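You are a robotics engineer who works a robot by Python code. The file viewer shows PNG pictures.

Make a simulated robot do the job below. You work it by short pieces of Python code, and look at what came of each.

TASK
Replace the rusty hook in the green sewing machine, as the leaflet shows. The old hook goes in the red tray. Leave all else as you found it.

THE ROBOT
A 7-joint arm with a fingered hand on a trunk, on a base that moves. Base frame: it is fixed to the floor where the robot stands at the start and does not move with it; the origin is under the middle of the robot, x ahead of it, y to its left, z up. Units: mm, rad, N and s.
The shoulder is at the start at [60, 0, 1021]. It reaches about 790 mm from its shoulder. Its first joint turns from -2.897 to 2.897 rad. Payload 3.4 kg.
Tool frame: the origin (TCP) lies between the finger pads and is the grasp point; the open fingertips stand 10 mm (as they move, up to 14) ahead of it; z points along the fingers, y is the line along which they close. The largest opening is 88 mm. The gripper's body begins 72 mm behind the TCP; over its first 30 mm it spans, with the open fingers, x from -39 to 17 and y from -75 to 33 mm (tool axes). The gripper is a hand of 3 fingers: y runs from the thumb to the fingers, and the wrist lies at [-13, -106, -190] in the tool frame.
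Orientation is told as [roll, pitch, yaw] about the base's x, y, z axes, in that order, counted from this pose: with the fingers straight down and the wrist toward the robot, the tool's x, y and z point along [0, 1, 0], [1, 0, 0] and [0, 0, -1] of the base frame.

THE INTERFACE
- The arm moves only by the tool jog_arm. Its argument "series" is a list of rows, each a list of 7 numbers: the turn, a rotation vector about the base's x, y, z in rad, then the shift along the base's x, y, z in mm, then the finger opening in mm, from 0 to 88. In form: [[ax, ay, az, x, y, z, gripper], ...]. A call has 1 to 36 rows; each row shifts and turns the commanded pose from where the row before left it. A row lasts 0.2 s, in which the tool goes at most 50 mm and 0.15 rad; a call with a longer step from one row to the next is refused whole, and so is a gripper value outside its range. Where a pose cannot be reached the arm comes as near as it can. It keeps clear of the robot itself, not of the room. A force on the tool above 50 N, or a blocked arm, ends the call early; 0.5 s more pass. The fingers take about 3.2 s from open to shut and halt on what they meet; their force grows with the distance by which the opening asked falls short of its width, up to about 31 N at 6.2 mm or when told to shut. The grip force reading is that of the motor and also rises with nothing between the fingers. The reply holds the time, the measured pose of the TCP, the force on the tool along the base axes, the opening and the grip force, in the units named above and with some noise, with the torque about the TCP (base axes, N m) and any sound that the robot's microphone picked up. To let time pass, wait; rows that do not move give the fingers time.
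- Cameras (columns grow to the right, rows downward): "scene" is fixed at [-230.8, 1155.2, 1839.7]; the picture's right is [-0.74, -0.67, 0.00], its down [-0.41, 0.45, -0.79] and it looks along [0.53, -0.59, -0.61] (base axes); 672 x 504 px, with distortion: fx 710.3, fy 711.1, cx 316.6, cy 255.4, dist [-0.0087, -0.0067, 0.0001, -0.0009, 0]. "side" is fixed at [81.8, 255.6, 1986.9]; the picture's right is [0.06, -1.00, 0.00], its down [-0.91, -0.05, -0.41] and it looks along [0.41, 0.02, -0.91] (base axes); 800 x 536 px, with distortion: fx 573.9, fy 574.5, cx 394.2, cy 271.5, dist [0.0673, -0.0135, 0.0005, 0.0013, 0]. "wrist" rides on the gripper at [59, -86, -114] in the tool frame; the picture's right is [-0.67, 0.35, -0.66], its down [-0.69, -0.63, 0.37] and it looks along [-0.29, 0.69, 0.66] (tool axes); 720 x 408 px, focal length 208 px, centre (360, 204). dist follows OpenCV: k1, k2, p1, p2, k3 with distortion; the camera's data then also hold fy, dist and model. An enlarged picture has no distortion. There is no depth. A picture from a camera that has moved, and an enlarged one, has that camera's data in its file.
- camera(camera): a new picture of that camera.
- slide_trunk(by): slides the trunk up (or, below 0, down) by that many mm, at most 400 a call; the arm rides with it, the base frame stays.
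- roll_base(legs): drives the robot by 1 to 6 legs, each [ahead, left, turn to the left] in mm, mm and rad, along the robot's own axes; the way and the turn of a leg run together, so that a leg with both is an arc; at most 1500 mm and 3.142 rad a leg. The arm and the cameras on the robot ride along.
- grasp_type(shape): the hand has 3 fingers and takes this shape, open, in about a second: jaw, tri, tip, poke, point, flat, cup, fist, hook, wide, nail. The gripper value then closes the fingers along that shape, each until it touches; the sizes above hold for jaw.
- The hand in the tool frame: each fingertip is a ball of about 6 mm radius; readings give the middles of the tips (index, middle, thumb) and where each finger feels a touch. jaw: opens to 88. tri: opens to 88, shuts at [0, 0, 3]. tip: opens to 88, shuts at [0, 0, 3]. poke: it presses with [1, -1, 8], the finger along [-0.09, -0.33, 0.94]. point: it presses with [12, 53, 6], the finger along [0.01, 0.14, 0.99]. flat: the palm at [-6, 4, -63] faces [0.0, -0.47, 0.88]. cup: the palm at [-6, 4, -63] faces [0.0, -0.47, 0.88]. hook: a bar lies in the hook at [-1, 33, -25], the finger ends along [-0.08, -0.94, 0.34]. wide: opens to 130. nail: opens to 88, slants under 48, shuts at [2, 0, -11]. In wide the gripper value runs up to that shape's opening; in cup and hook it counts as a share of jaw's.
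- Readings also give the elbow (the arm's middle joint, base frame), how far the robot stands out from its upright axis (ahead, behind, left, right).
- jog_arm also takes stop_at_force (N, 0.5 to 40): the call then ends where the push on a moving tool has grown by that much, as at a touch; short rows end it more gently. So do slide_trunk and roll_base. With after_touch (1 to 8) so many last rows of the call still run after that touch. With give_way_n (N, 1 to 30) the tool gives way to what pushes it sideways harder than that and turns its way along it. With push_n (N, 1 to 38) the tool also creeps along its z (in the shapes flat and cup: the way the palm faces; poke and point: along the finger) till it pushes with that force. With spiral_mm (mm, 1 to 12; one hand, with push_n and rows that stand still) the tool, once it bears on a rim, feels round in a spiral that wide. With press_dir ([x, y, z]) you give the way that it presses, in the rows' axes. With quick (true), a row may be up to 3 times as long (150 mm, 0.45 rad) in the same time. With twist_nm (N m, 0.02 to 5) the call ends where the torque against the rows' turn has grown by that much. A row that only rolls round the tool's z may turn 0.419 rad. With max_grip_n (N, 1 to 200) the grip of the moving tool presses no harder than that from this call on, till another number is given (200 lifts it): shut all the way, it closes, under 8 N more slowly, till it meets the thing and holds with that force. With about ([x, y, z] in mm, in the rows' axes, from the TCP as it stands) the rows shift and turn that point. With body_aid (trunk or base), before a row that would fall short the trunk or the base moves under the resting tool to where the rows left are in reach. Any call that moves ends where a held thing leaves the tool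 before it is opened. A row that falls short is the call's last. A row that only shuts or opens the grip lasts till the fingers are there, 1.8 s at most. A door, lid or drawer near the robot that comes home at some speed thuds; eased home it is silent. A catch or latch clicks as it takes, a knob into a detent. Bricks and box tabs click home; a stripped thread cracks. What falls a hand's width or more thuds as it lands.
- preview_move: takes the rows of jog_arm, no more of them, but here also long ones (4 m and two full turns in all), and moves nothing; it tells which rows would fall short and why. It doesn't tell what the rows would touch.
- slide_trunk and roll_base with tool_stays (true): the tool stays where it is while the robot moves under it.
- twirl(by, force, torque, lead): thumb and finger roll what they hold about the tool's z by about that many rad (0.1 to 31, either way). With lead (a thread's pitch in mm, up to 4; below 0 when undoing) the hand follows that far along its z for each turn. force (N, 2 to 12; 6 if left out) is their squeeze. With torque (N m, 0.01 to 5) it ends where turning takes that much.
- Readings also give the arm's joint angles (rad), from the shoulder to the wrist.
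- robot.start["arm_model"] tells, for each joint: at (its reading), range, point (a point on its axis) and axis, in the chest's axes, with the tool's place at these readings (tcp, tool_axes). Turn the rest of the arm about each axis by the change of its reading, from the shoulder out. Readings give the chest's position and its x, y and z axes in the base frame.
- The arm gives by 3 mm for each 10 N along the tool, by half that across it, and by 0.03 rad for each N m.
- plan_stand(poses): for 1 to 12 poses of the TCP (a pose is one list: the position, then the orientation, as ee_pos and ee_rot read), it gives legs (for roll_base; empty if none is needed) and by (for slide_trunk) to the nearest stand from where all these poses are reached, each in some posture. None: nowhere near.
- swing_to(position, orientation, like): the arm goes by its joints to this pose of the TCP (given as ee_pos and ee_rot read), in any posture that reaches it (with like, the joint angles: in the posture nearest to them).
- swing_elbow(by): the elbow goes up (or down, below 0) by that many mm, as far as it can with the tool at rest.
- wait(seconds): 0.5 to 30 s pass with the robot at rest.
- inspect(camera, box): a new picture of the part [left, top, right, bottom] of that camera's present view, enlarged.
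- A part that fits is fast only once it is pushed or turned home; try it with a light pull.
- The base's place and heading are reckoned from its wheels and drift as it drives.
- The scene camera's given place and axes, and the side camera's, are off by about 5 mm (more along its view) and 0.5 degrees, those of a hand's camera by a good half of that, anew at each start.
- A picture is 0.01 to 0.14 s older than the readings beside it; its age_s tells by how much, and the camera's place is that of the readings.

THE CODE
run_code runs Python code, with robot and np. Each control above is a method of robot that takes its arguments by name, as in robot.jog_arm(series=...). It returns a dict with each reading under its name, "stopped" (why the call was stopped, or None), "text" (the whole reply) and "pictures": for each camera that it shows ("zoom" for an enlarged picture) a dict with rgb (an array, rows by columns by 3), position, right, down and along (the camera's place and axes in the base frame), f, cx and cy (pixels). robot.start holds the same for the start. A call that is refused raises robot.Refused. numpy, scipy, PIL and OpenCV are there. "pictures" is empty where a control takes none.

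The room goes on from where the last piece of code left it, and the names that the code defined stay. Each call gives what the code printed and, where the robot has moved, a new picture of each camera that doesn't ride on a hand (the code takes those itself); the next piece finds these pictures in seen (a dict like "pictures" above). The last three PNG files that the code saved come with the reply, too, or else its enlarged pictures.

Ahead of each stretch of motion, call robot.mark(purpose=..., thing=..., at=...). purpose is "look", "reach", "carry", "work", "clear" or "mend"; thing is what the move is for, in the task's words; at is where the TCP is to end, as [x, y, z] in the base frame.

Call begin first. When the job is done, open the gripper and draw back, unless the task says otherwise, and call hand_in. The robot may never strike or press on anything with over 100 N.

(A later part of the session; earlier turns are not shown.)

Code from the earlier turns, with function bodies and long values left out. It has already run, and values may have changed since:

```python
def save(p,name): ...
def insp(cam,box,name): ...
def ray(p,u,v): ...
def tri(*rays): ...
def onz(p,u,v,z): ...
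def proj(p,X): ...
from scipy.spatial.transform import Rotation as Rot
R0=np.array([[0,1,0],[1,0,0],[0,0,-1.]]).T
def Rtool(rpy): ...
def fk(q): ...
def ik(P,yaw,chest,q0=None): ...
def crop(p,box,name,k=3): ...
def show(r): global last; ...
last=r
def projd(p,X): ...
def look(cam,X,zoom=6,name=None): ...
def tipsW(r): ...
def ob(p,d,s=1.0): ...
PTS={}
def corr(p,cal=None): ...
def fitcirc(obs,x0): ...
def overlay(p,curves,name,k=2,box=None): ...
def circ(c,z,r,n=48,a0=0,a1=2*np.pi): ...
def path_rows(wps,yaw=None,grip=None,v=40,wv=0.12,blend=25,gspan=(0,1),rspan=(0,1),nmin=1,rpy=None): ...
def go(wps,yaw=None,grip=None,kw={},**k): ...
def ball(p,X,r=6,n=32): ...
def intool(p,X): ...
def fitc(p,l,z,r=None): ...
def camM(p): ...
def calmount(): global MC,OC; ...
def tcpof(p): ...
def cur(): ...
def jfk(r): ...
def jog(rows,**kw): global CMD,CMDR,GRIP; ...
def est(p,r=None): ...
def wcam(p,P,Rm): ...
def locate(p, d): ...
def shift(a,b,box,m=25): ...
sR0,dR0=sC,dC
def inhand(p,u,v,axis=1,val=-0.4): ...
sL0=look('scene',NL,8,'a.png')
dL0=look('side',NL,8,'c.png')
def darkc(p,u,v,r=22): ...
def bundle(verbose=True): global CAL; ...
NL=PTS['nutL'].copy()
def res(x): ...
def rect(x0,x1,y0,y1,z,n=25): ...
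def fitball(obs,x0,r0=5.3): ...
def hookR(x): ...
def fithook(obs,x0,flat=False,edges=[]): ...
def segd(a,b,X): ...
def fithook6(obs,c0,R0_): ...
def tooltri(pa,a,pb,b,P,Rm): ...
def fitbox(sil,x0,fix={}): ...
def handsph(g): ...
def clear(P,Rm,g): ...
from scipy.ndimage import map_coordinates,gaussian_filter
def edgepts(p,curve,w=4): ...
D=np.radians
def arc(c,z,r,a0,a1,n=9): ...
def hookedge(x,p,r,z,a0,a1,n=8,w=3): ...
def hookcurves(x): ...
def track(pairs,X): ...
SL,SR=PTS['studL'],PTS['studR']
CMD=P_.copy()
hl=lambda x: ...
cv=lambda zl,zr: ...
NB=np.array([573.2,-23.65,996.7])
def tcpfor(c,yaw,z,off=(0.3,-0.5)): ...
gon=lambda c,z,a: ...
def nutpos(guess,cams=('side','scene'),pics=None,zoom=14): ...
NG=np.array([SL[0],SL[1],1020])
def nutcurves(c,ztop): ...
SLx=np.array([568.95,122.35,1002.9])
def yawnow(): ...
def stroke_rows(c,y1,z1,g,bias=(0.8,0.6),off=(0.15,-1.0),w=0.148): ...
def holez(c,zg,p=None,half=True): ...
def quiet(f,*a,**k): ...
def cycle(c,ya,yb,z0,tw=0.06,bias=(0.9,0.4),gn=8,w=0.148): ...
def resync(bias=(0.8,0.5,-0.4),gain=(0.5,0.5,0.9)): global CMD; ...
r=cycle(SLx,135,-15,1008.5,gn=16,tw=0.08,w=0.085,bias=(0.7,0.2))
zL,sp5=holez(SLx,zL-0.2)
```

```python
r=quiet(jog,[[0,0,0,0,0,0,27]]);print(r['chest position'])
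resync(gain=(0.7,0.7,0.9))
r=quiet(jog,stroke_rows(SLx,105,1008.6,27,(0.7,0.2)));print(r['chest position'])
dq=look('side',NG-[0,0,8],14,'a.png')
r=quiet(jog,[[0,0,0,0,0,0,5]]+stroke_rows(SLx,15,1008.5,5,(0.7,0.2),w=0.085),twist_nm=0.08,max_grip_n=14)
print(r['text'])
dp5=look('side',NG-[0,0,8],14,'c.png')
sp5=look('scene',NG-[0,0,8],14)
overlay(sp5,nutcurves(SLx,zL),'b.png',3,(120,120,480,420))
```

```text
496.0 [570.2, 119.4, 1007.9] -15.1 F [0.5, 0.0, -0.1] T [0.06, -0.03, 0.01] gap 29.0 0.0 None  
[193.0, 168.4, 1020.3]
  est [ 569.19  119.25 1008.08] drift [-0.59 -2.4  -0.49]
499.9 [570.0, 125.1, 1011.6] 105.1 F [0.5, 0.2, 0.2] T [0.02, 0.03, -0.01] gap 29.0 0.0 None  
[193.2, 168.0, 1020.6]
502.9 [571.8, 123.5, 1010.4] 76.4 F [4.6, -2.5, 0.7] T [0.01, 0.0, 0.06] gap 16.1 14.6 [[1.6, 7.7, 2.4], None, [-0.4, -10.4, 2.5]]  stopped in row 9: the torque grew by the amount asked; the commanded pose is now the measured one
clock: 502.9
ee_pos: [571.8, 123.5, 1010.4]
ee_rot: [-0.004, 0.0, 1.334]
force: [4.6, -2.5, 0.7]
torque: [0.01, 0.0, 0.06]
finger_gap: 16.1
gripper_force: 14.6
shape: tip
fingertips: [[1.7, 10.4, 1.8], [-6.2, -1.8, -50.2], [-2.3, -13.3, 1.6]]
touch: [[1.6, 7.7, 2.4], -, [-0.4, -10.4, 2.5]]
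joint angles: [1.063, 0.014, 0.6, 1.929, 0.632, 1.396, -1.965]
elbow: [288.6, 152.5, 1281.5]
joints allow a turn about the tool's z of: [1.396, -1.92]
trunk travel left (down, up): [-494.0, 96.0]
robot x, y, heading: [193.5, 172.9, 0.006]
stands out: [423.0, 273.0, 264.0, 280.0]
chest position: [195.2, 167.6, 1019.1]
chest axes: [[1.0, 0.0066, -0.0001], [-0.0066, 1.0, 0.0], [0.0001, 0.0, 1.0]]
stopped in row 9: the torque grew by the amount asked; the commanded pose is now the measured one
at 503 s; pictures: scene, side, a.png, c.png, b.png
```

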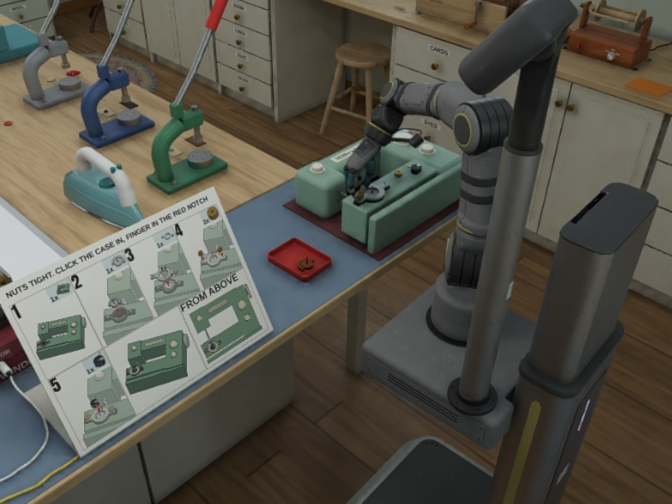

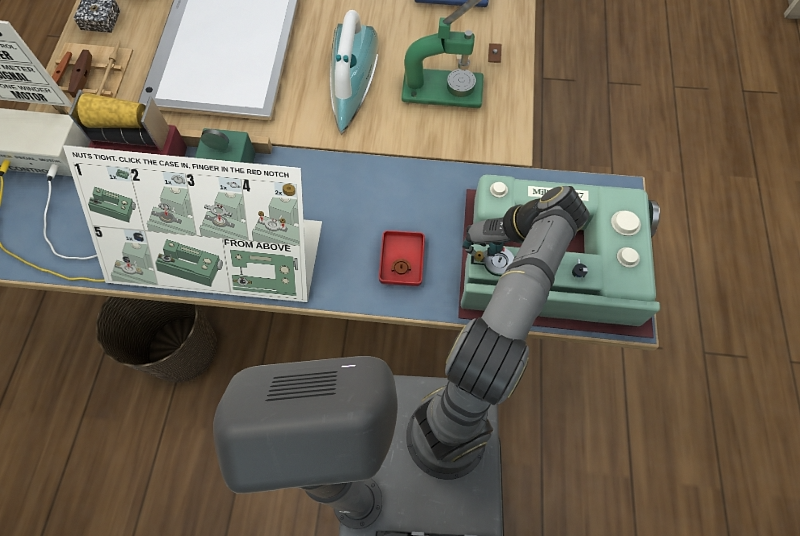

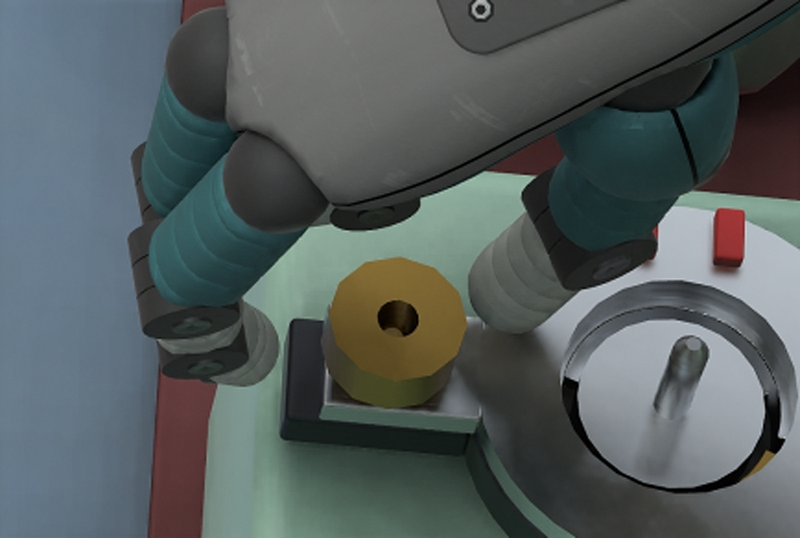

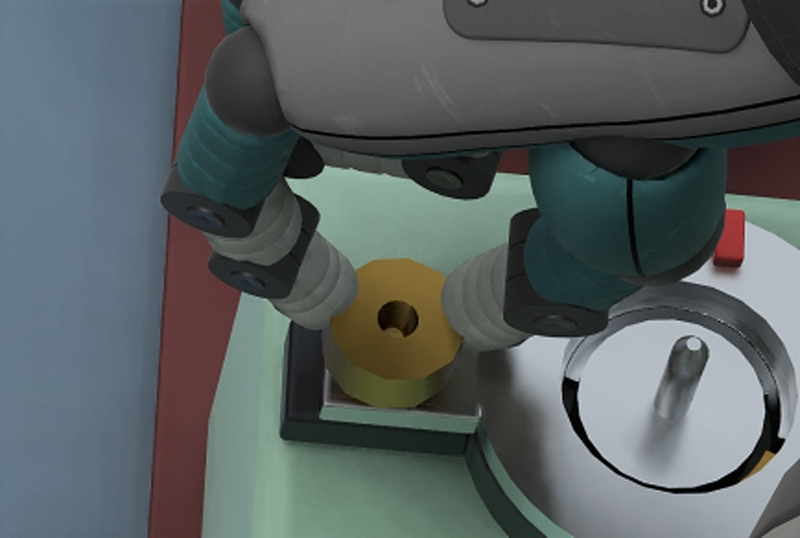

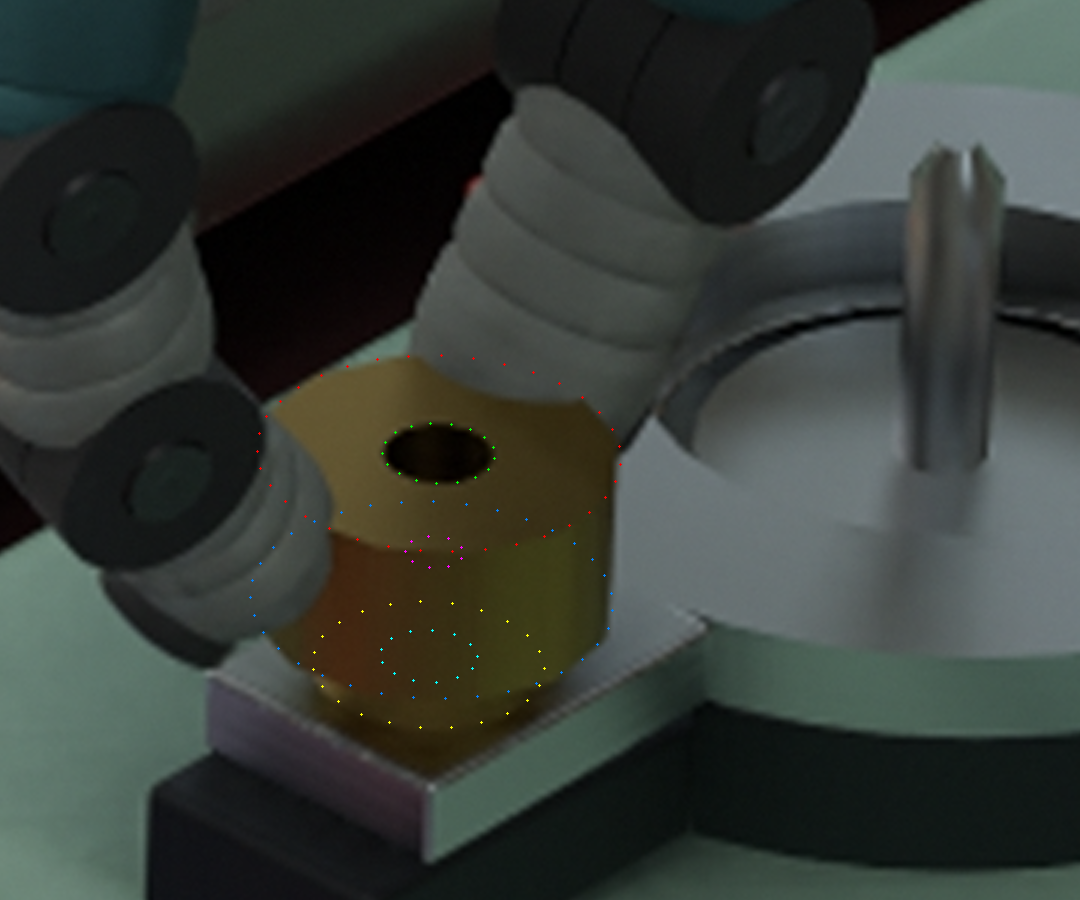

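```python
def nutang(p,c,z,amin=None,amax=None):
    # phase of the 12-gon's corners (deg, mod 30) from the top face's edge
    q=corr(p);im=gaussian_filter(p['rgb'].astype(float),(0.7,0.7,0));A=[];Rr=[]
    rs=np.arange(8.4,10.3,0.02)
    for a in np.arange(0,360,1.5):
        if amin is not None and not any(((a-lo)%360)<=((hi-lo)%360) for lo,hi in zip(amin,amax)): continue
        uv=np.array([proj(q,[c[0]+r_*np.cos(D(a)),c[1]+r_*np.sin(D(a)),z]) for r_ in rs])
        pr=np.array([map_coordinates(im[...,k],[uv[:,1],uv[:,0]],order=3) for k in range(3)]).T
        g=np.linalg.norm(np.gradient(pr,axis=0),axis=1);A.append(a);Rr.append(rs[np.argmax(g)])
    A=np.array(A);Rr=np.array(Rr);best=[]
    for ph in np.arange(0,30,0.5):
        m=9.5*np.cos(D(15))/np.cos(D((A-ph)%30-15));M=np.c_[np.ones(len(A)),np.cos(D(A)),np.sin(D(A))]
        x=np.linalg.lstsq(M,Rr-m,rcond=None)[0];best.append((np.mean(np.minimum(np.abs(Rr-m-M@x),0.25)),ph))
    return min(best),max(best)[0]
print('before',nutang(dq,SLx,1009,[-50,130],[50,230]))
print('now',nutang(dp5,SLx,1009,[-40,120],[35,240]))
print('orig',dL0['f'],nutang(dL0,SLx,1009,[-40,120],[35,240]))
save(dL0,'a.png')
print(holez(SLx,1009,sp5)[0])
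```

```text
before ((np.float64(0.022043764231657773), np.float64(28.0)), np.float64(0.15373111040112336))
now ((np.float64(0.02544800951290118), np.float64(20.5)), np.float64(0.15354570842987142))
orig 4611.6 ((np.float64(0.08338299808624909), np.float64(26.5)), np.float64(0.15541293053440022))
1008.9358055287628
at 503 s; pictures: a.png
```

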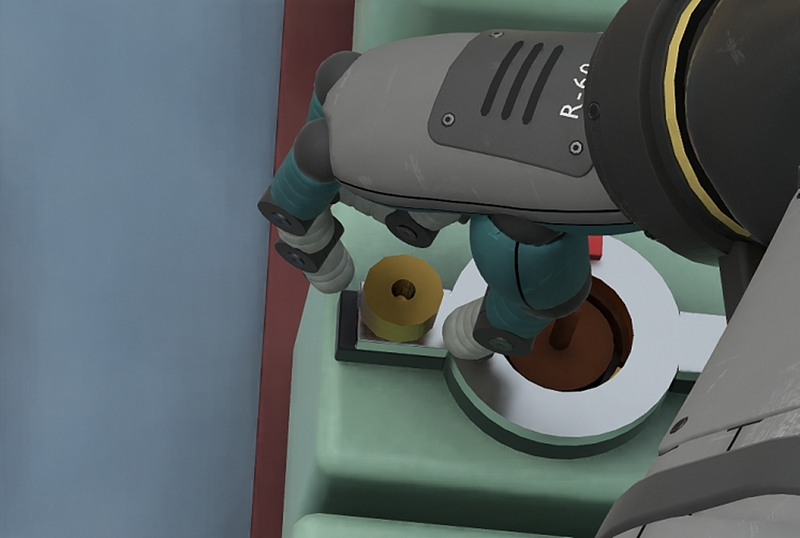

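```python
CMD=np.array(last['ee_pos']);CMDR=Rot.from_euler('xyz',[0,0,last['ee_rot'][2]]);GRIP=5
def arc_rows(c,dy,n,g):
    v=CMD-np.array([c[0],c[1],CMD[2]]);X=[Rot.from_rotvec([0,0,D(dy)*i/n]).apply(v) for i in range(n+1)]
    return [[0,0,D(dy)/n,*(X[i+1]-X[i]),g] for i in range(n)]
r=quiet(jog,arc_rows(SLx,-22,6,5),twist_nm=0.08,max_grip_n=16)
print(r['text'])
dp5=look('side',NG-[0,0,8],14,'c.png');sp5=look('scene',NG-[0,0,8],14,'b.png')
print('now',nutang(dp5,SLx,1009,[-50,110],[20,210]))
```

```text
504.6 [572.3, 121.5, 1009.6] 54.4 F [5.2, -5.8, 0.8] T [0.0, 0.0, 0.14] gap 14.3 16.0 [[0.7, 7.5, 2.0], None, [-0.2, -10.9, 2.6]]  
clock: 504.6
ee_pos: [572.3, 121.5, 1009.6]
ee_rot: [-0.004, -0.003, 0.95]
force: [5.2, -5.8, 0.8]
torque: [0.0, 0.0, 0.14]
finger_gap: 14.3
gripper_force: 16.0
shape: tip
fingertips: [[1.7, 10.4, 1.8], [-6.2, -1.8, -50.2], [-2.3, -13.8, 1.8]]
touch: [[0.7, 7.5, 2.0], -, [-0.2, -10.9, 2.6]]
joint angles: [1.084, -0.157, 0.55, 2.08, 0.78, 1.239, -1.766]
elbow: [265.0, 186.0, 1283.7]
joints allow a turn about the tool's z of: [4.363, -2.443]
trunk travel left (down, up): [-494.0, 96.0]
robot x, y, heading: [193.5, 172.9, 0.006]
stands out: [414.0, 273.0, 264.0, 280.0]
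chest position: [195.3, 167.3, 1019.1]
chest axes: [[1.0, 0.0065, -0.0002], [-0.0065, 1.0, 0.0003], [0.0002, -0.0003, 1.0]]
now ((np.float64(0.032298502459173435), np.float64(2.5)), np.float64(0.15199809254763555))
at 505 s; pictures: scene, side, c.png, b.png
```

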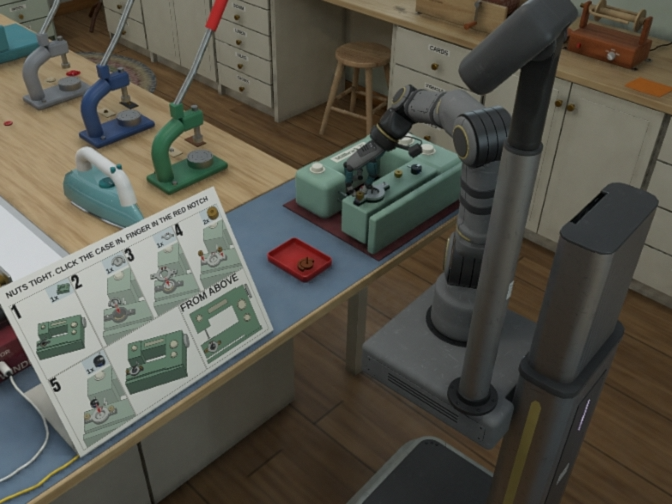

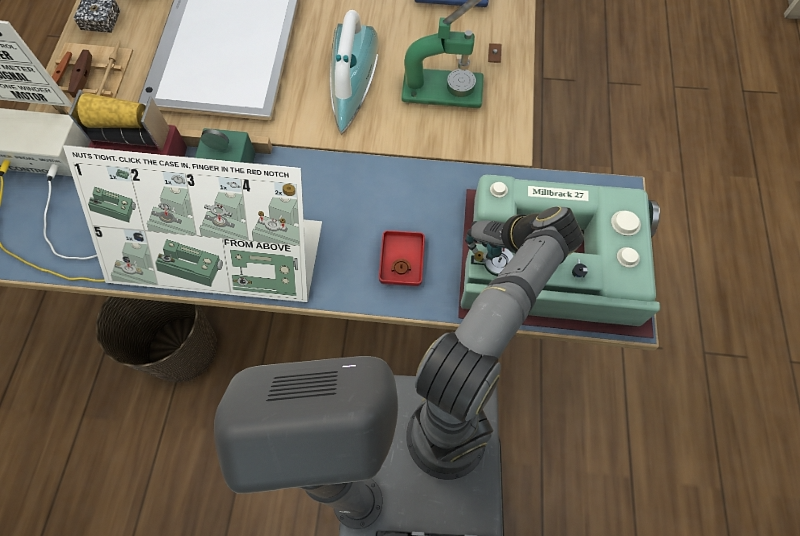

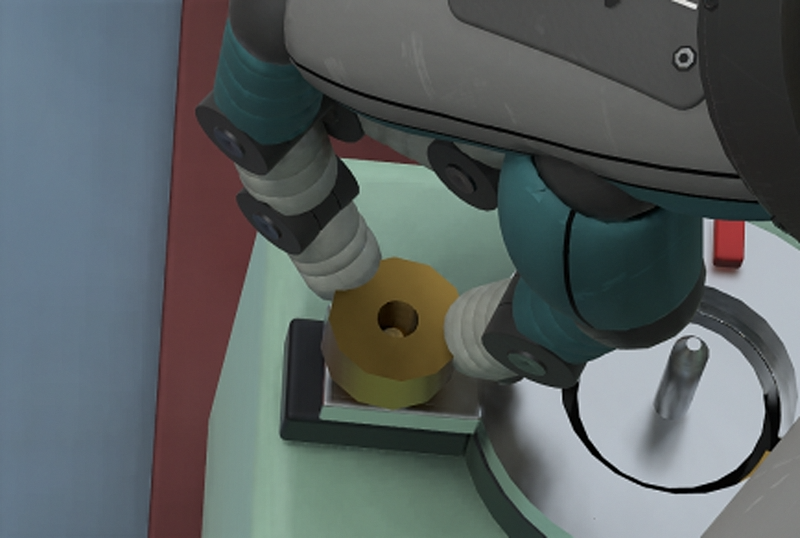

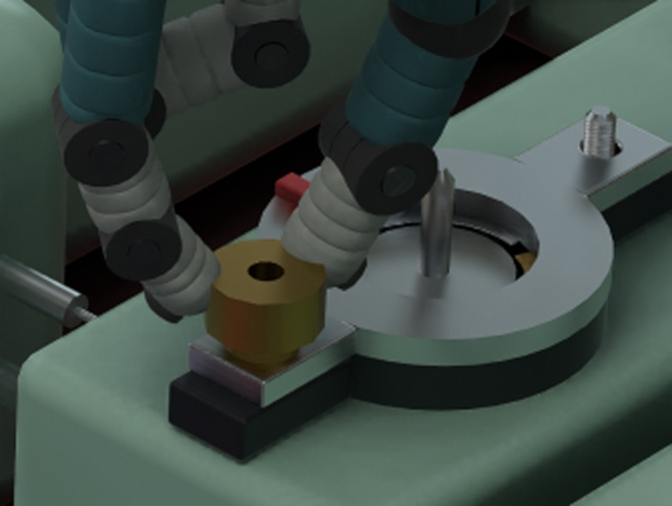

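```python
def holez2(c,zg,p):
    q=corr(p);u,v=proj(q,[c[0],c[1],zg]);g=p['rgb'].astype(float).sum(2);s=p['f']/9900
    k=proj(q,[c[0],c[1],zg+1])[1]-v;zs=[]
    for du in np.arange(-8,8.1,1)*s:
        vs=np.arange(v-17*s,v+17*s,0.05);pr=map_coordinates(g,[vs,np.full_like(vs,u+du)],order=3)
        lo=np.percentile(pr,15);i0=len(vs)//2;ta=(lo+pr[:25].mean())/2;tb=(lo+pr[-25:].mean())/2
        zs.append((vs[:i0][pr[:i0]<ta][0]+vs[i0:][pr[i0:]<tb][-1])/2)
    return round(zg+(np.mean(zs)-v)/k,3),round(np.std(zs),2)
for nm in ('sA','sB','sC','sE','sM','sJ','sR0','sK','sL','sL0'):
    p=globals()[nm]
    for c,lab,zg in ((SLx,'L',1009),(SR,'R',1009.2)):
        try: print(nm,lab,p['f'],holez2(c,zg,p))
        except Exception as e: print(nm,lab,'-')
for zm in (6,8,8,10,14):
    p=look('scene',NL+np.random.randn(3)*2,zm);print('now',p['f'],holez2(SLx,1009,p))
```

```text
sA L -
sA R -
sB L 4257.8 (np.float64(1009.126), np.float64(0.09))
sB R 4257.8 (np.float64(1009.404), np.float64(0.1))
sC L 5675.7 (np.float64(1009.134), np.float64(0.07))
sC R 5675.7 (np.float64(1009.392), np.float64(0.12))
sE L 5675.7 (np.float64(1009.16), np.float64(0.06))
sE R 5675.7 (np.float64(1009.416), np.float64(0.1))
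sM L 2481.7 (np.float64(1009.186), np.float64(0.05))
sM R 2481.7 (np.float64(1009.474), np.float64(0.08))
sJ L 5675.7 (np.float64(1009.132), np.float64(0.07))
sJ R 5675.7 (np.float64(1008.762), np.float64(1.25))
sR0 L 5675.7 (np.float64(1009.134), np.float64(0.07))
sR0 R 5675.7 (np.float64(1009.392), np.float64(0.12))
sK L 5669.9 (np.float64(1009.018), np.float64(0.08))
sK R -
sL L 3198.9 (np.float64(1009.17), np.float64(0.05))
sL R -
sL0 L 5681.5 (np.float64(1009.042), np.float64(0.09))
sL0 R -
now 4254.6 (np.float64(1009.094), np.float64(0.04))
now 5675.7 (np.float64(1008.968), np.float64(0.08))
now 5675.7 (np.float64(1008.965), np.float64(0.06))
now 7049.9 (np.float64(1009.014), np.float64(0.11))
now 9940.1 (np.float64(1008.893), np.float64(0.1))
at 505 s; pictures: 730_zoom.png, 732_zoom.png, 734_zoom.png
```

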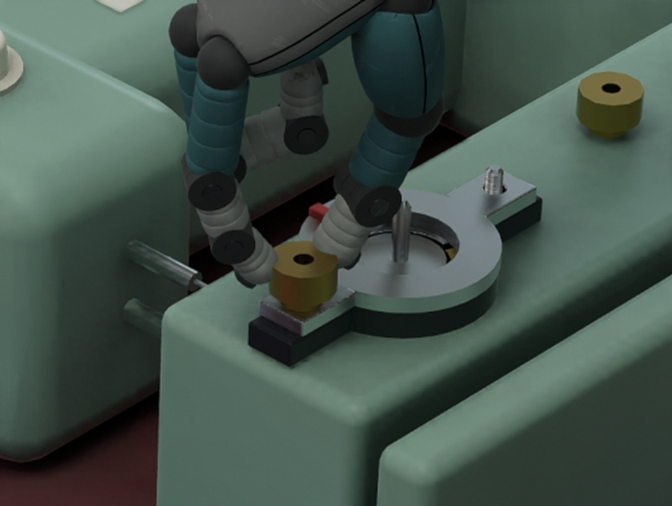

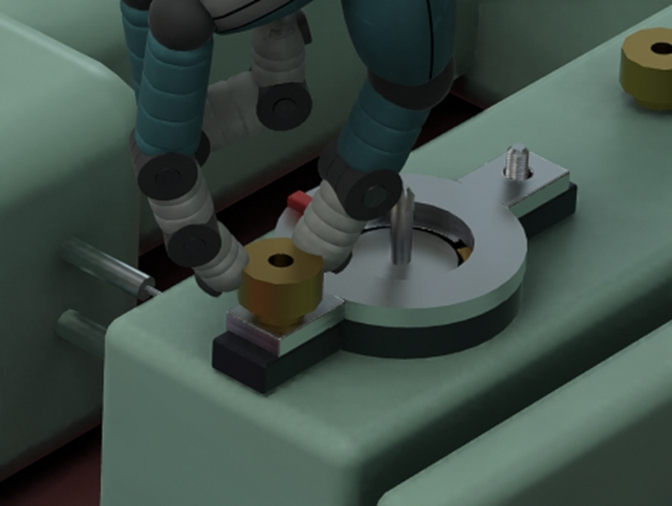

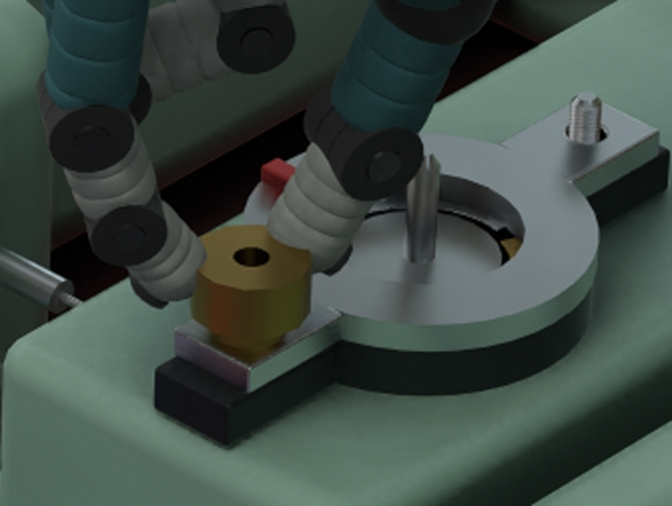

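```python
NUTL_PH=2.5
robot.mark(purpose="clear",thing="left nut",at=[571,121,1030])
r=quiet(jog,[[0,0,0,0,0,0,28]])
CMD=np.array(last['ee_pos'])+[0.3,0.5,0]
print(CMD,yawnow(),last['ee_rot'],last['chest position'])
T=tcpfor(NB,83,1010,(0.2,-1.0))
robot.mark(purpose="reach",thing="right nut",at=[float(T[0]),float(T[1]),995.8])
CMDR=Rot.from_euler('xyz',[last['ee_rot'][0]*0.5,last['ee_rot'][1]*0.5,D(yawnow())])
r=go([[CMD[0],CMD[1],1033],[T[0],T[1]+8,1028],T+[0.3,0.7,0]],83,28,v=26,blend=14,rspan=(0.2,0.95))
wp=look('wrist',NB,4,'a.png');dn_=look('side',NB,14,'c.png');sn_=look('scene',NB,14,'b.png')
P,Rm=est(wp);print(P,Rm.as_euler('xyz'),T,last['chest position'])
dL1=look('side',NL,14);print('left nut phase',nutang(dL1,SLx,1009,[-50,130],[50,230]),holez2(SLx,1009,look('scene',NL,8)))
save(wp,'a.png');save(dn_,'c.png');save(sn_,'b.png')
```

```text
506.8 [572.3, 122.2, 1010.7] 54.3 F [0.0, 0.4, 0.5] T [-0.03, -0.04, 0.01] gap 25.8 0.0 None  
[ 572.6  122.7 1010.7] 54.432569870451815 [-0.005, -0.002, 0.948] [194.4, 168.4, 1020.4]
clock: 509.1
ee_pos: [570.8, -20.5, 1009.8]
ee_rot: [-0.002, 0.002, 1.442]
force: [0.2, 0.3, 0.1]
torque: [0.02, 0.02, 0.0]
finger_gap: 25.7
gripper_force: 0.0
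shape: tip
fingertips: [[0.3, 19.4, 4.0], [-7.4, -2.7, -40.2], [0.2, -20.8, 2.7]]
joint angles: [1.1, 0.394, 0.442, 1.478, 0.384, 1.644, -2.135]
joints allow a turn about the tool's z of: [4.712, -0.873]
CMD [ 573.82  -21.98 1010.  ] [0.0, 0.0, 1.4486] fk-cmd [-0.34  0.79  1.02] [-0.0018, 0.0013, 1.443] stopped None
[ 572.369  -21.077 1010.425] [-0.002  0.002  1.442] [ 573.52   -22.682 1010.   ] [194.6, 168.0, 1020.4]
left nut phase ((np.float64(0.04523020524598113), np.float64(3.5)), np.float64(0.15401064421392108)) (np.float64(1008.992), np.float64(0.08))
at 509 s; pictures: scene, side, a.png, c.png, b.png
```

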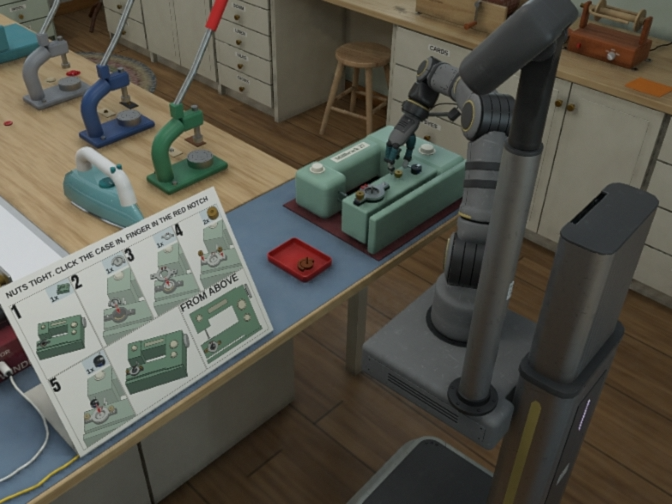

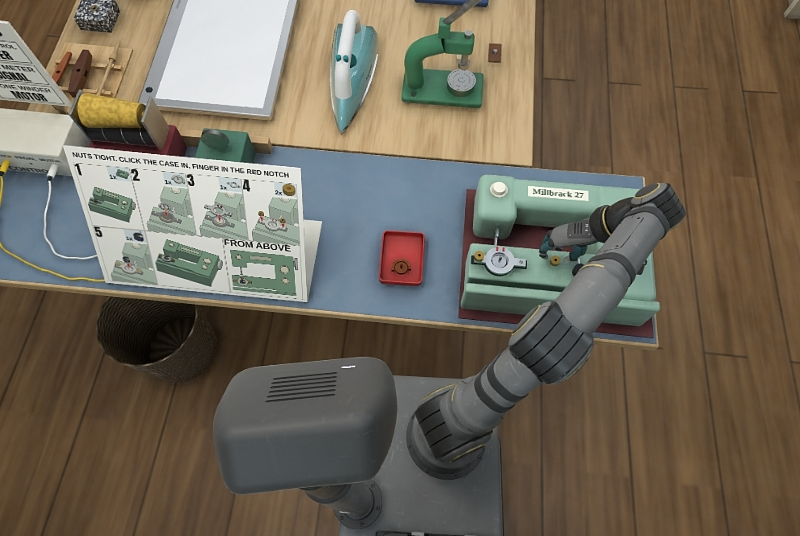

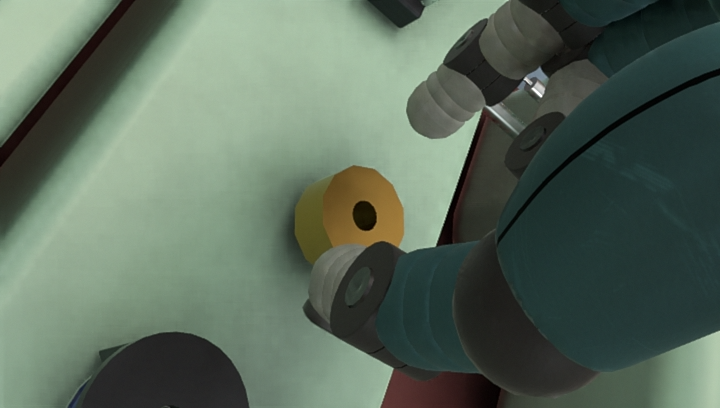

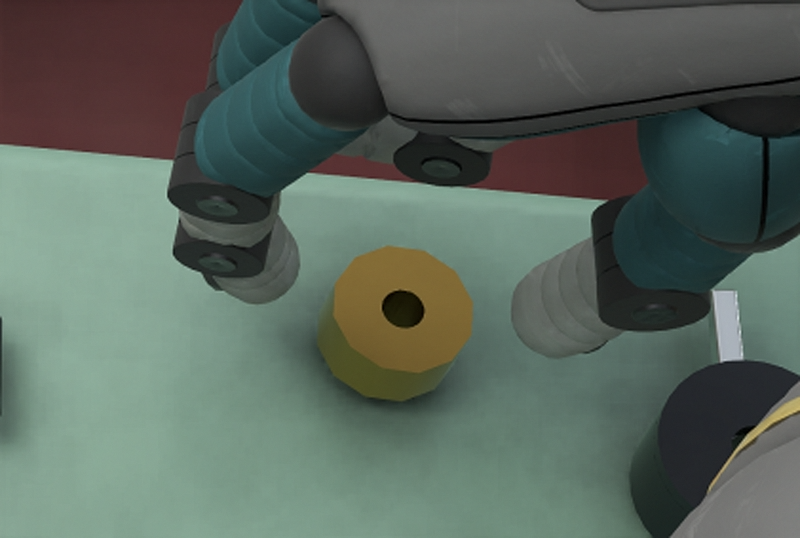

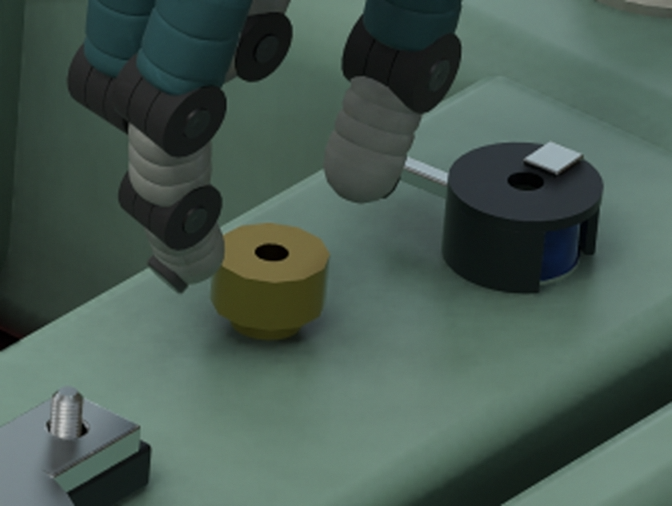

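```python
c2=darkc(dn_,403,308,30);c3=darkc(sn_,272,252,24);n_,e_=tri(ray(corr(dn_),*c2),ray(corr(sn_),*c3));print(n_,e_)
NB=n_.copy();PTS['NB']=NB
c_=darkc(wp,364,215,24);print(onz(corr(wcam(wp,P,Rm)),*c_,NB[2]))
Pl,Rl=locate(wp,{'NB':c_});print(Pl)
print(nutang(dn_,NB,NB[2]))
```

```text
[573.097 -23.671 996.583] [0.1278142008693989, 0.12781420086947307]
[572.868 -23.464 996.583]
est [ 572.369  -21.077 1010.425] corr [ 0.173 -0.164  0.004] res 0.3
[ 572.542  -21.242 1010.429]
((np.float64(0.02698592480830754), np.float64(9.5)), np.float64(0.15137720631294554))
at 509 s; pictures: none, as the robot has not moved
```

```python
CMD=Pl+[0.5,0.5,-0.3];CMDR=Rot.from_euler('xyz',[0,0.002,1.442])
T=tcpfor(NB,84.5,995.5,(0.2,-1.0))+[0.5,0.5,0]
r=quiet(go,[T],84.5,v=6,kw=dict(stop_at_force=4))
if not r['stopped']:
    r=quiet(jog,[[0,0,0,0,0,0,5]],max_grip_n=8)
wp=look('wrist',NB,6,'a.png');P,Rm=est(wp);print(P,Rm.as_euler('xyz'))
dn2=look('side',NB,14,'c.png');sn2=look('scene',NB,14,'b.png')
```

```text
510.4 [573.9, -23.3, 994.8] 84.6 F [-0.6, 1.1, -0.1] T [0.02, 0.02, 0.0] gap 25.7 0.0 None  
511.7 [573.8, -23.3, 994.7] 84.6 F [0.2, -0.4, 0.2] T [0.0, -0.02, 0.0] gap 14.8 8.5 [[-0.1, 9.1, 2.9], None, [1.2, -9.1, 1.4]]  
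[574.505 -23.245 995.191] [-0.003  0.001  1.476]
at 512 s; pictures: scene, side, a.png, c.png, b.png
```

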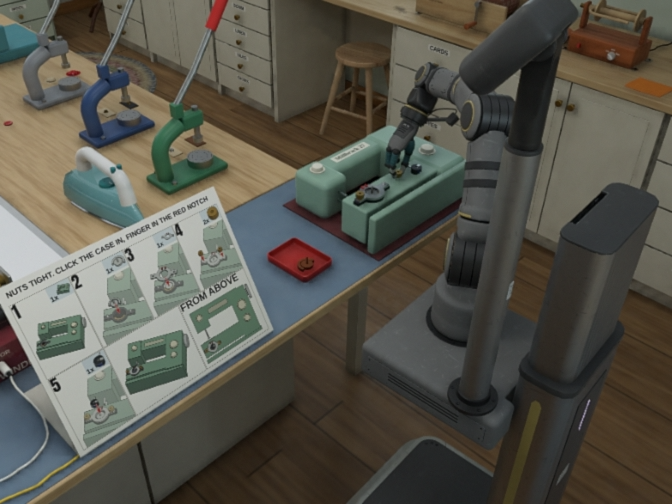

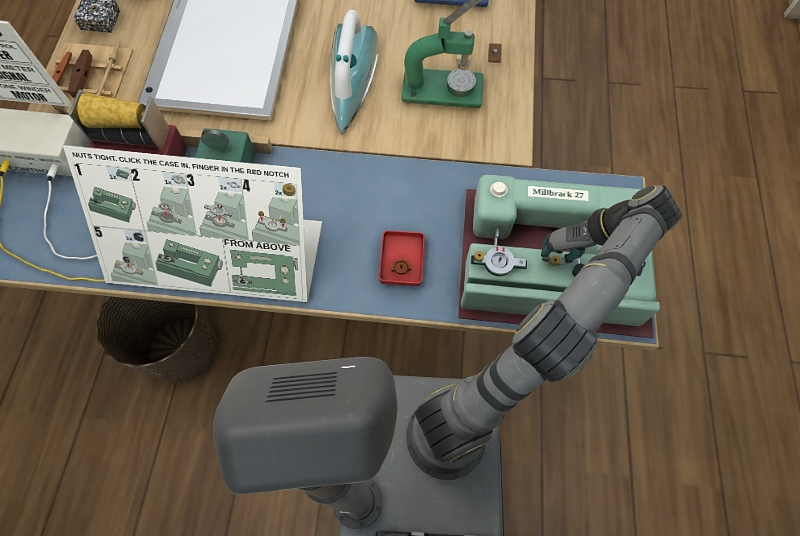

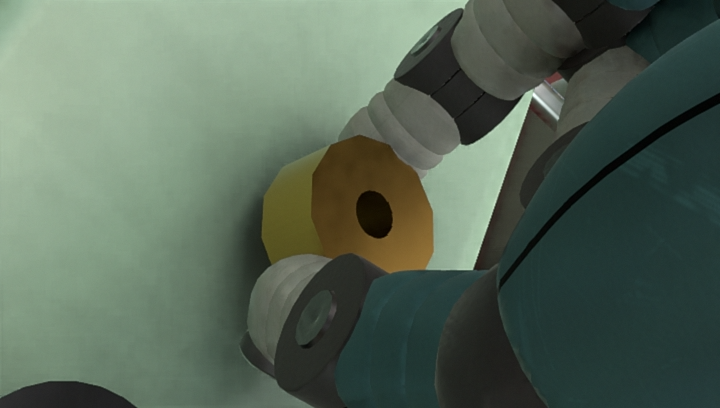

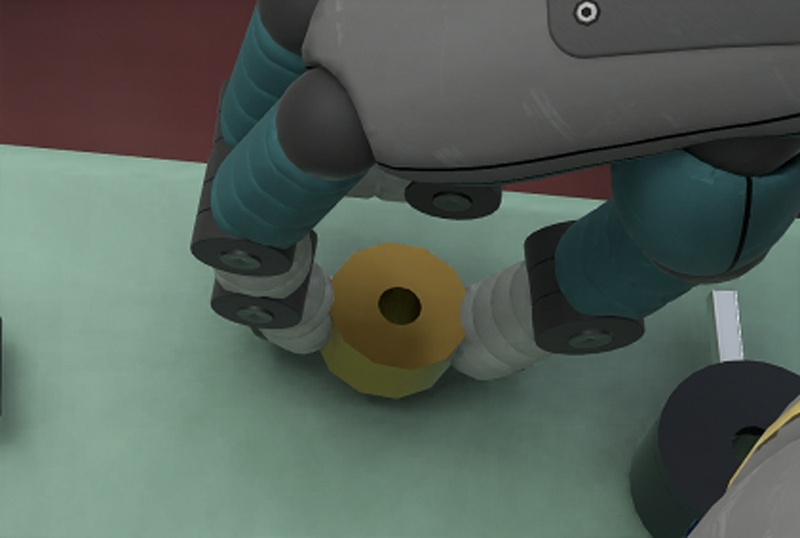

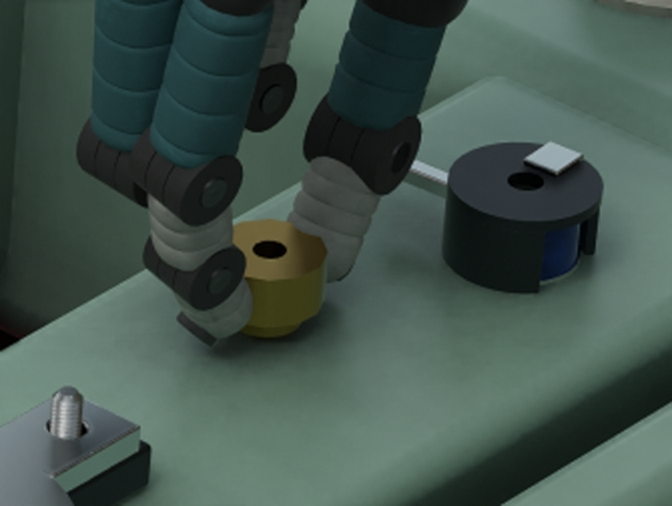

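```python
c_=darkc(wp,374,214,34)
n_,e_=tri(ray(corr(dn2),*darkc(dn2,400,305,30)),ray(corr(sn2),*darkc(sn2,270,249,21)));print(n_,e_)
print(tri(ray(corr(dn2),*darkc(dn2,400,305,30)),ray(corr(sn2),*darkc(sn2,270,249,21)),ray(corr(wcam(wp,P,Rm)),*c_)))
offB=(Rm.as_matrix()@R0).T@(n_-P);print('in tool',offB,inhand(wp,*c_,2,offB[2]))
offB=(offB+inhand(wp,*c_,2,offB[2]))/2
SRx=np.array([564.85,42.45,1002.9])
CMD=(CMD+P+[0.5,0.5,-0.3])/2
T=tcpfor(SRx,125,1017.5,offB[:2]);print(T)
robot.mark(purpose="carry",thing="right nut",at=[float(T[0]),float(T[1]),1010])
r=quiet(go,[[CMD[0],CMD[1]+1,1026],[T[0],T[1]-3,1028],T+[0.8,0.7,0]],125,v=18,blend=14,rspan=(0.15,0.95))
NG=np.array([SRx[0],SRx[1],1012])
wp=look('wrist',NG,5);P,Rm=est(wp);n_=P+Rm.as_matrix()@R0@offB;print(P,Rm.as_euler('xyz'),n_)
dp=look('side',NG,14);sp=look('scene',NG,14)
zt=n_[2]
overlay(dp,nutcurves(SRx,zt),'c.png',3,(250,180,650,480));overlay(sp,nutcurves(SRx,zt),'b.png',3,(120,120,480,420));overlay(wcam(wp,P,Rm),nutcurves(SRx,zt),'a.png',2)
```

```text
[573.09  -22.993 997.388] [0.09444957500543255, 0.09444957500547137]
(array([573.236, -23.12 , 997.251]), [0.16330656137684885, 0.0702184224149408, 0.100200073535423])
in tool [ 1.425  0.113 -2.202] [ 1.236 -0.11  -2.202]
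[ 565.941   43.212 1017.5  ]
514.2 [565.7, 43.8, 1017.9] 125.0 F [0.0, 0.3, -0.7] T [-0.02, -0.01, 0.0] gap 14.7 8.1 [[-0.1, 8.8, 3.2], None, [0.8, -9.1, 2.0]]  
[ 565.73   43.73 1017.67] [-0.004 -0.002  2.182] [ 564.635   42.958 1019.866]
at 514 s; pictures: scene, side, c.png, b.png, a.png
```

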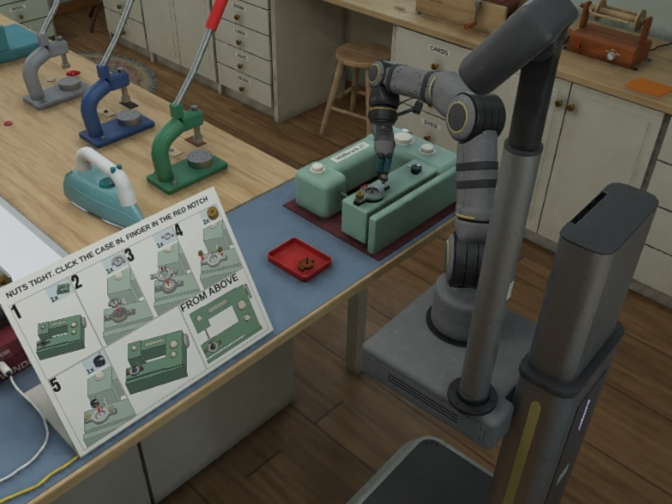

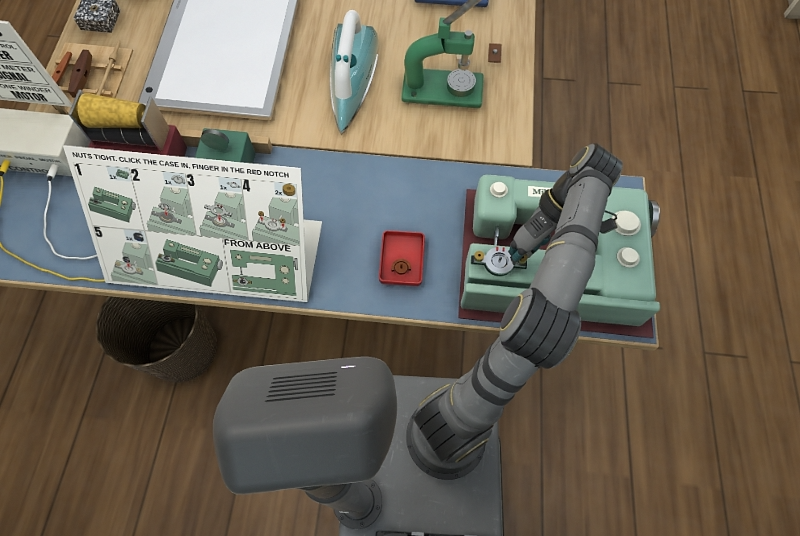

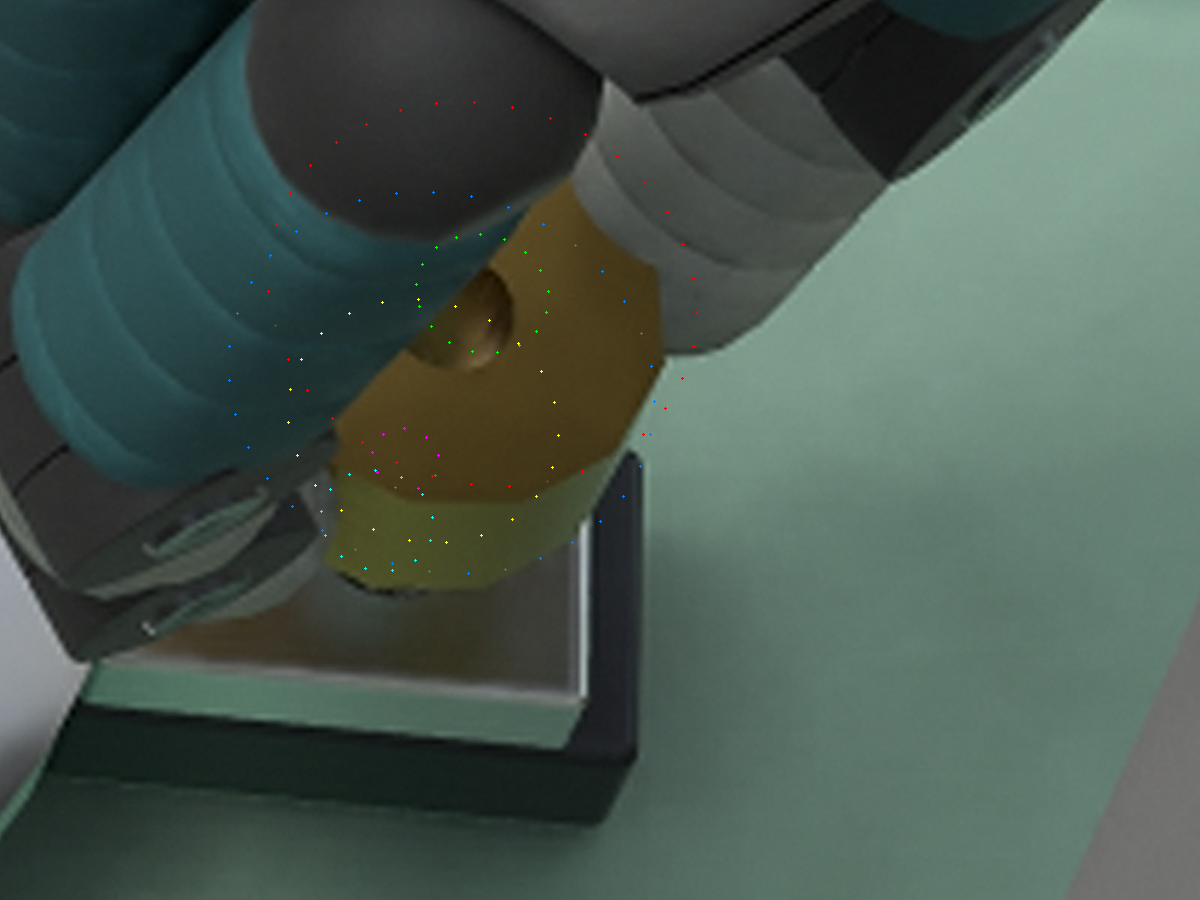

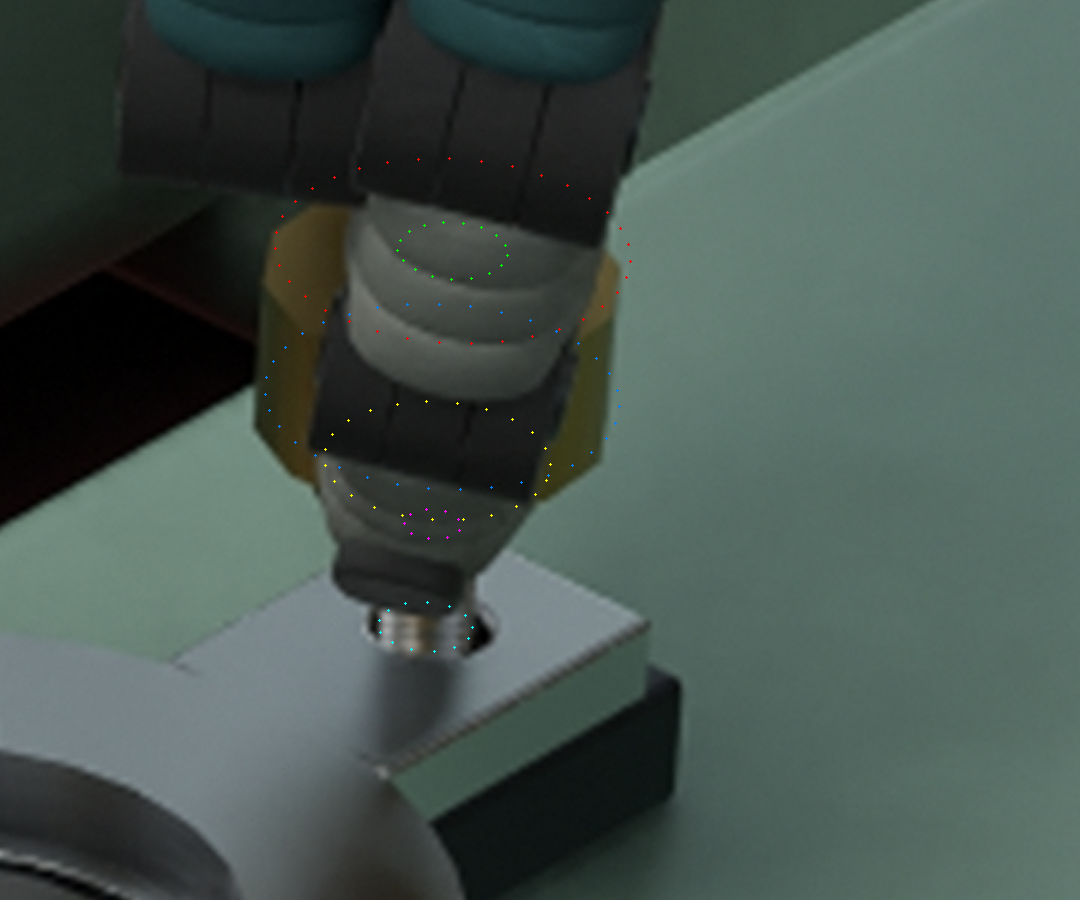

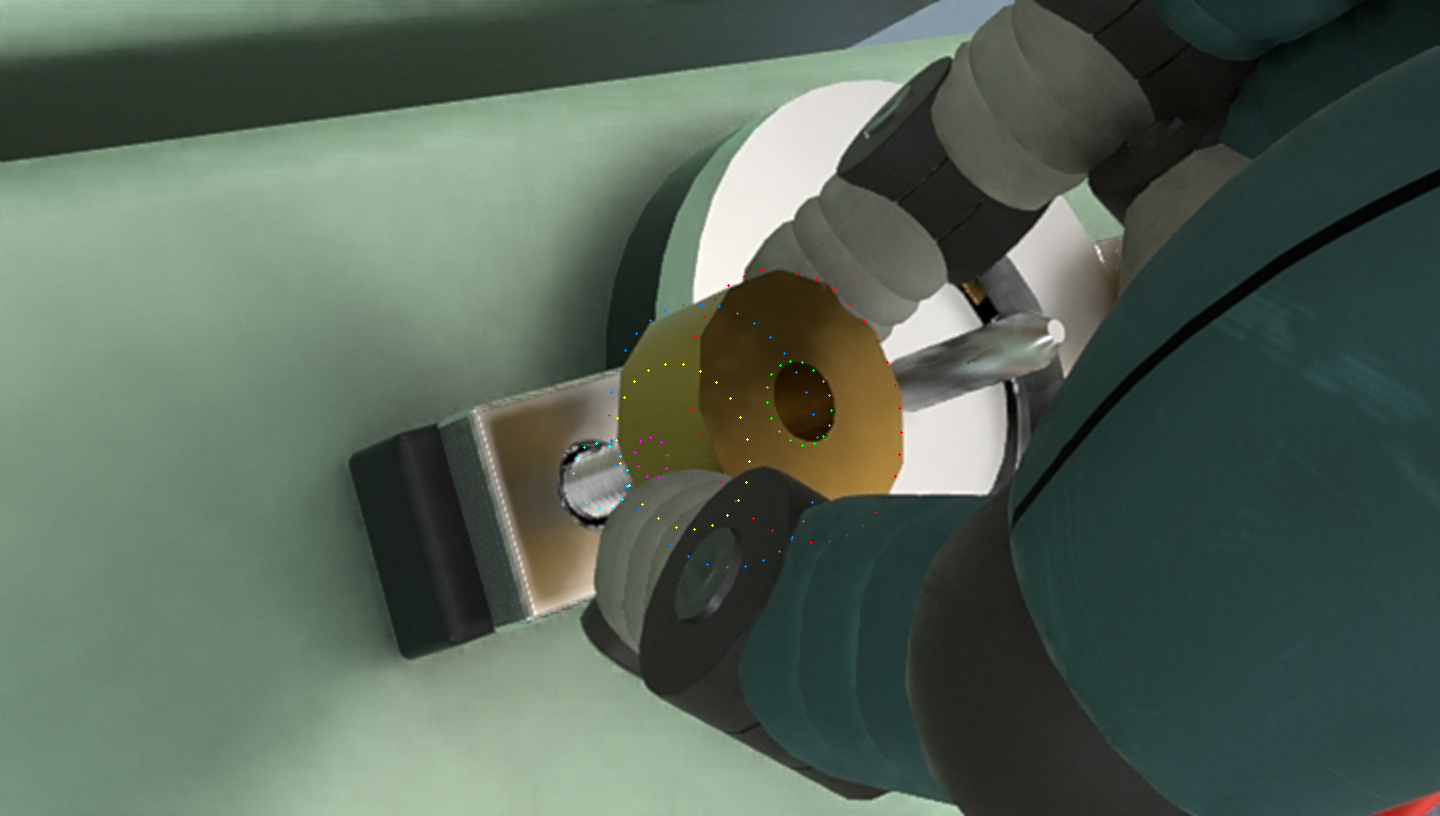

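```python
n_,e_=tri(ray(corr(dp),250+452/3,180+314/3),ray(corr(sp),120+442/3,120+268/3),ray(corr(wcam(wp,P,Rm)),402,200.3));print(n_,e_)
print(tri(ray(corr(dp),250+452/3,180+314/3),ray(corr(sp),120+442/3,120+268/3)))
d_=SRx-n_;print(d_)
r=quiet(jog,[[0,0,0,d_[0]*0.6,d_[1]*0.6,-1.2,5],[0,0,0,d_[0]*0.4,d_[1]*0.4,-1.4,5]],stop_at_force=3)
wp2=look('wrist',NG,5);P,Rm=est(wp2);print(P,Rm.as_euler('xyz'),P+Rm.as_matrix()@R0@offB)
dp2=look('side',NG,14);sp2=look('scene',NG,14)
mv=track([(dp,dp2,(290,190,470,330)),(sp,sp2,(200,100,320,270))],n_);n2=n_+mv;print(mv,n2)
zt=n2[2]
overlay(dp2,nutcurves(SRx,zt),'c.png',3,(250,180,650,480));overlay(sp2,nutcurves(SRx,zt),'b.png',3,(120,120,480,420))
```

```text
[ 564.587   43.502 1019.203] [0.43937465017952987, 0.1895538184325577, 0.3171233648841774]
(array([ 564.186,   43.716, 1019.547]), [0.2502568087212428, 0.2502568087211357])
[  0.263  -1.052 -16.303]
515.0 [565.4, 43.0, 1014.7] 124.8 F [1.2, -0.4, 0.1] T [0.0, -0.01, -0.02] gap 14.7 8.2 [[0.1, 9.2, 3.0], None, [1.6, -8.8, 2.3]]  
[ 565.449   42.437 1014.525] [-0.005 -0.002  2.18 ] [ 564.35    41.667 1016.719]
[3.75 5.25] 0.986
[0.25  9.625] 0.957
[ 0.493 -0.995 -2.442] [ 565.079   42.506 1016.761]
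at 515 s; pictures: scene, side, c.png, b.png
```

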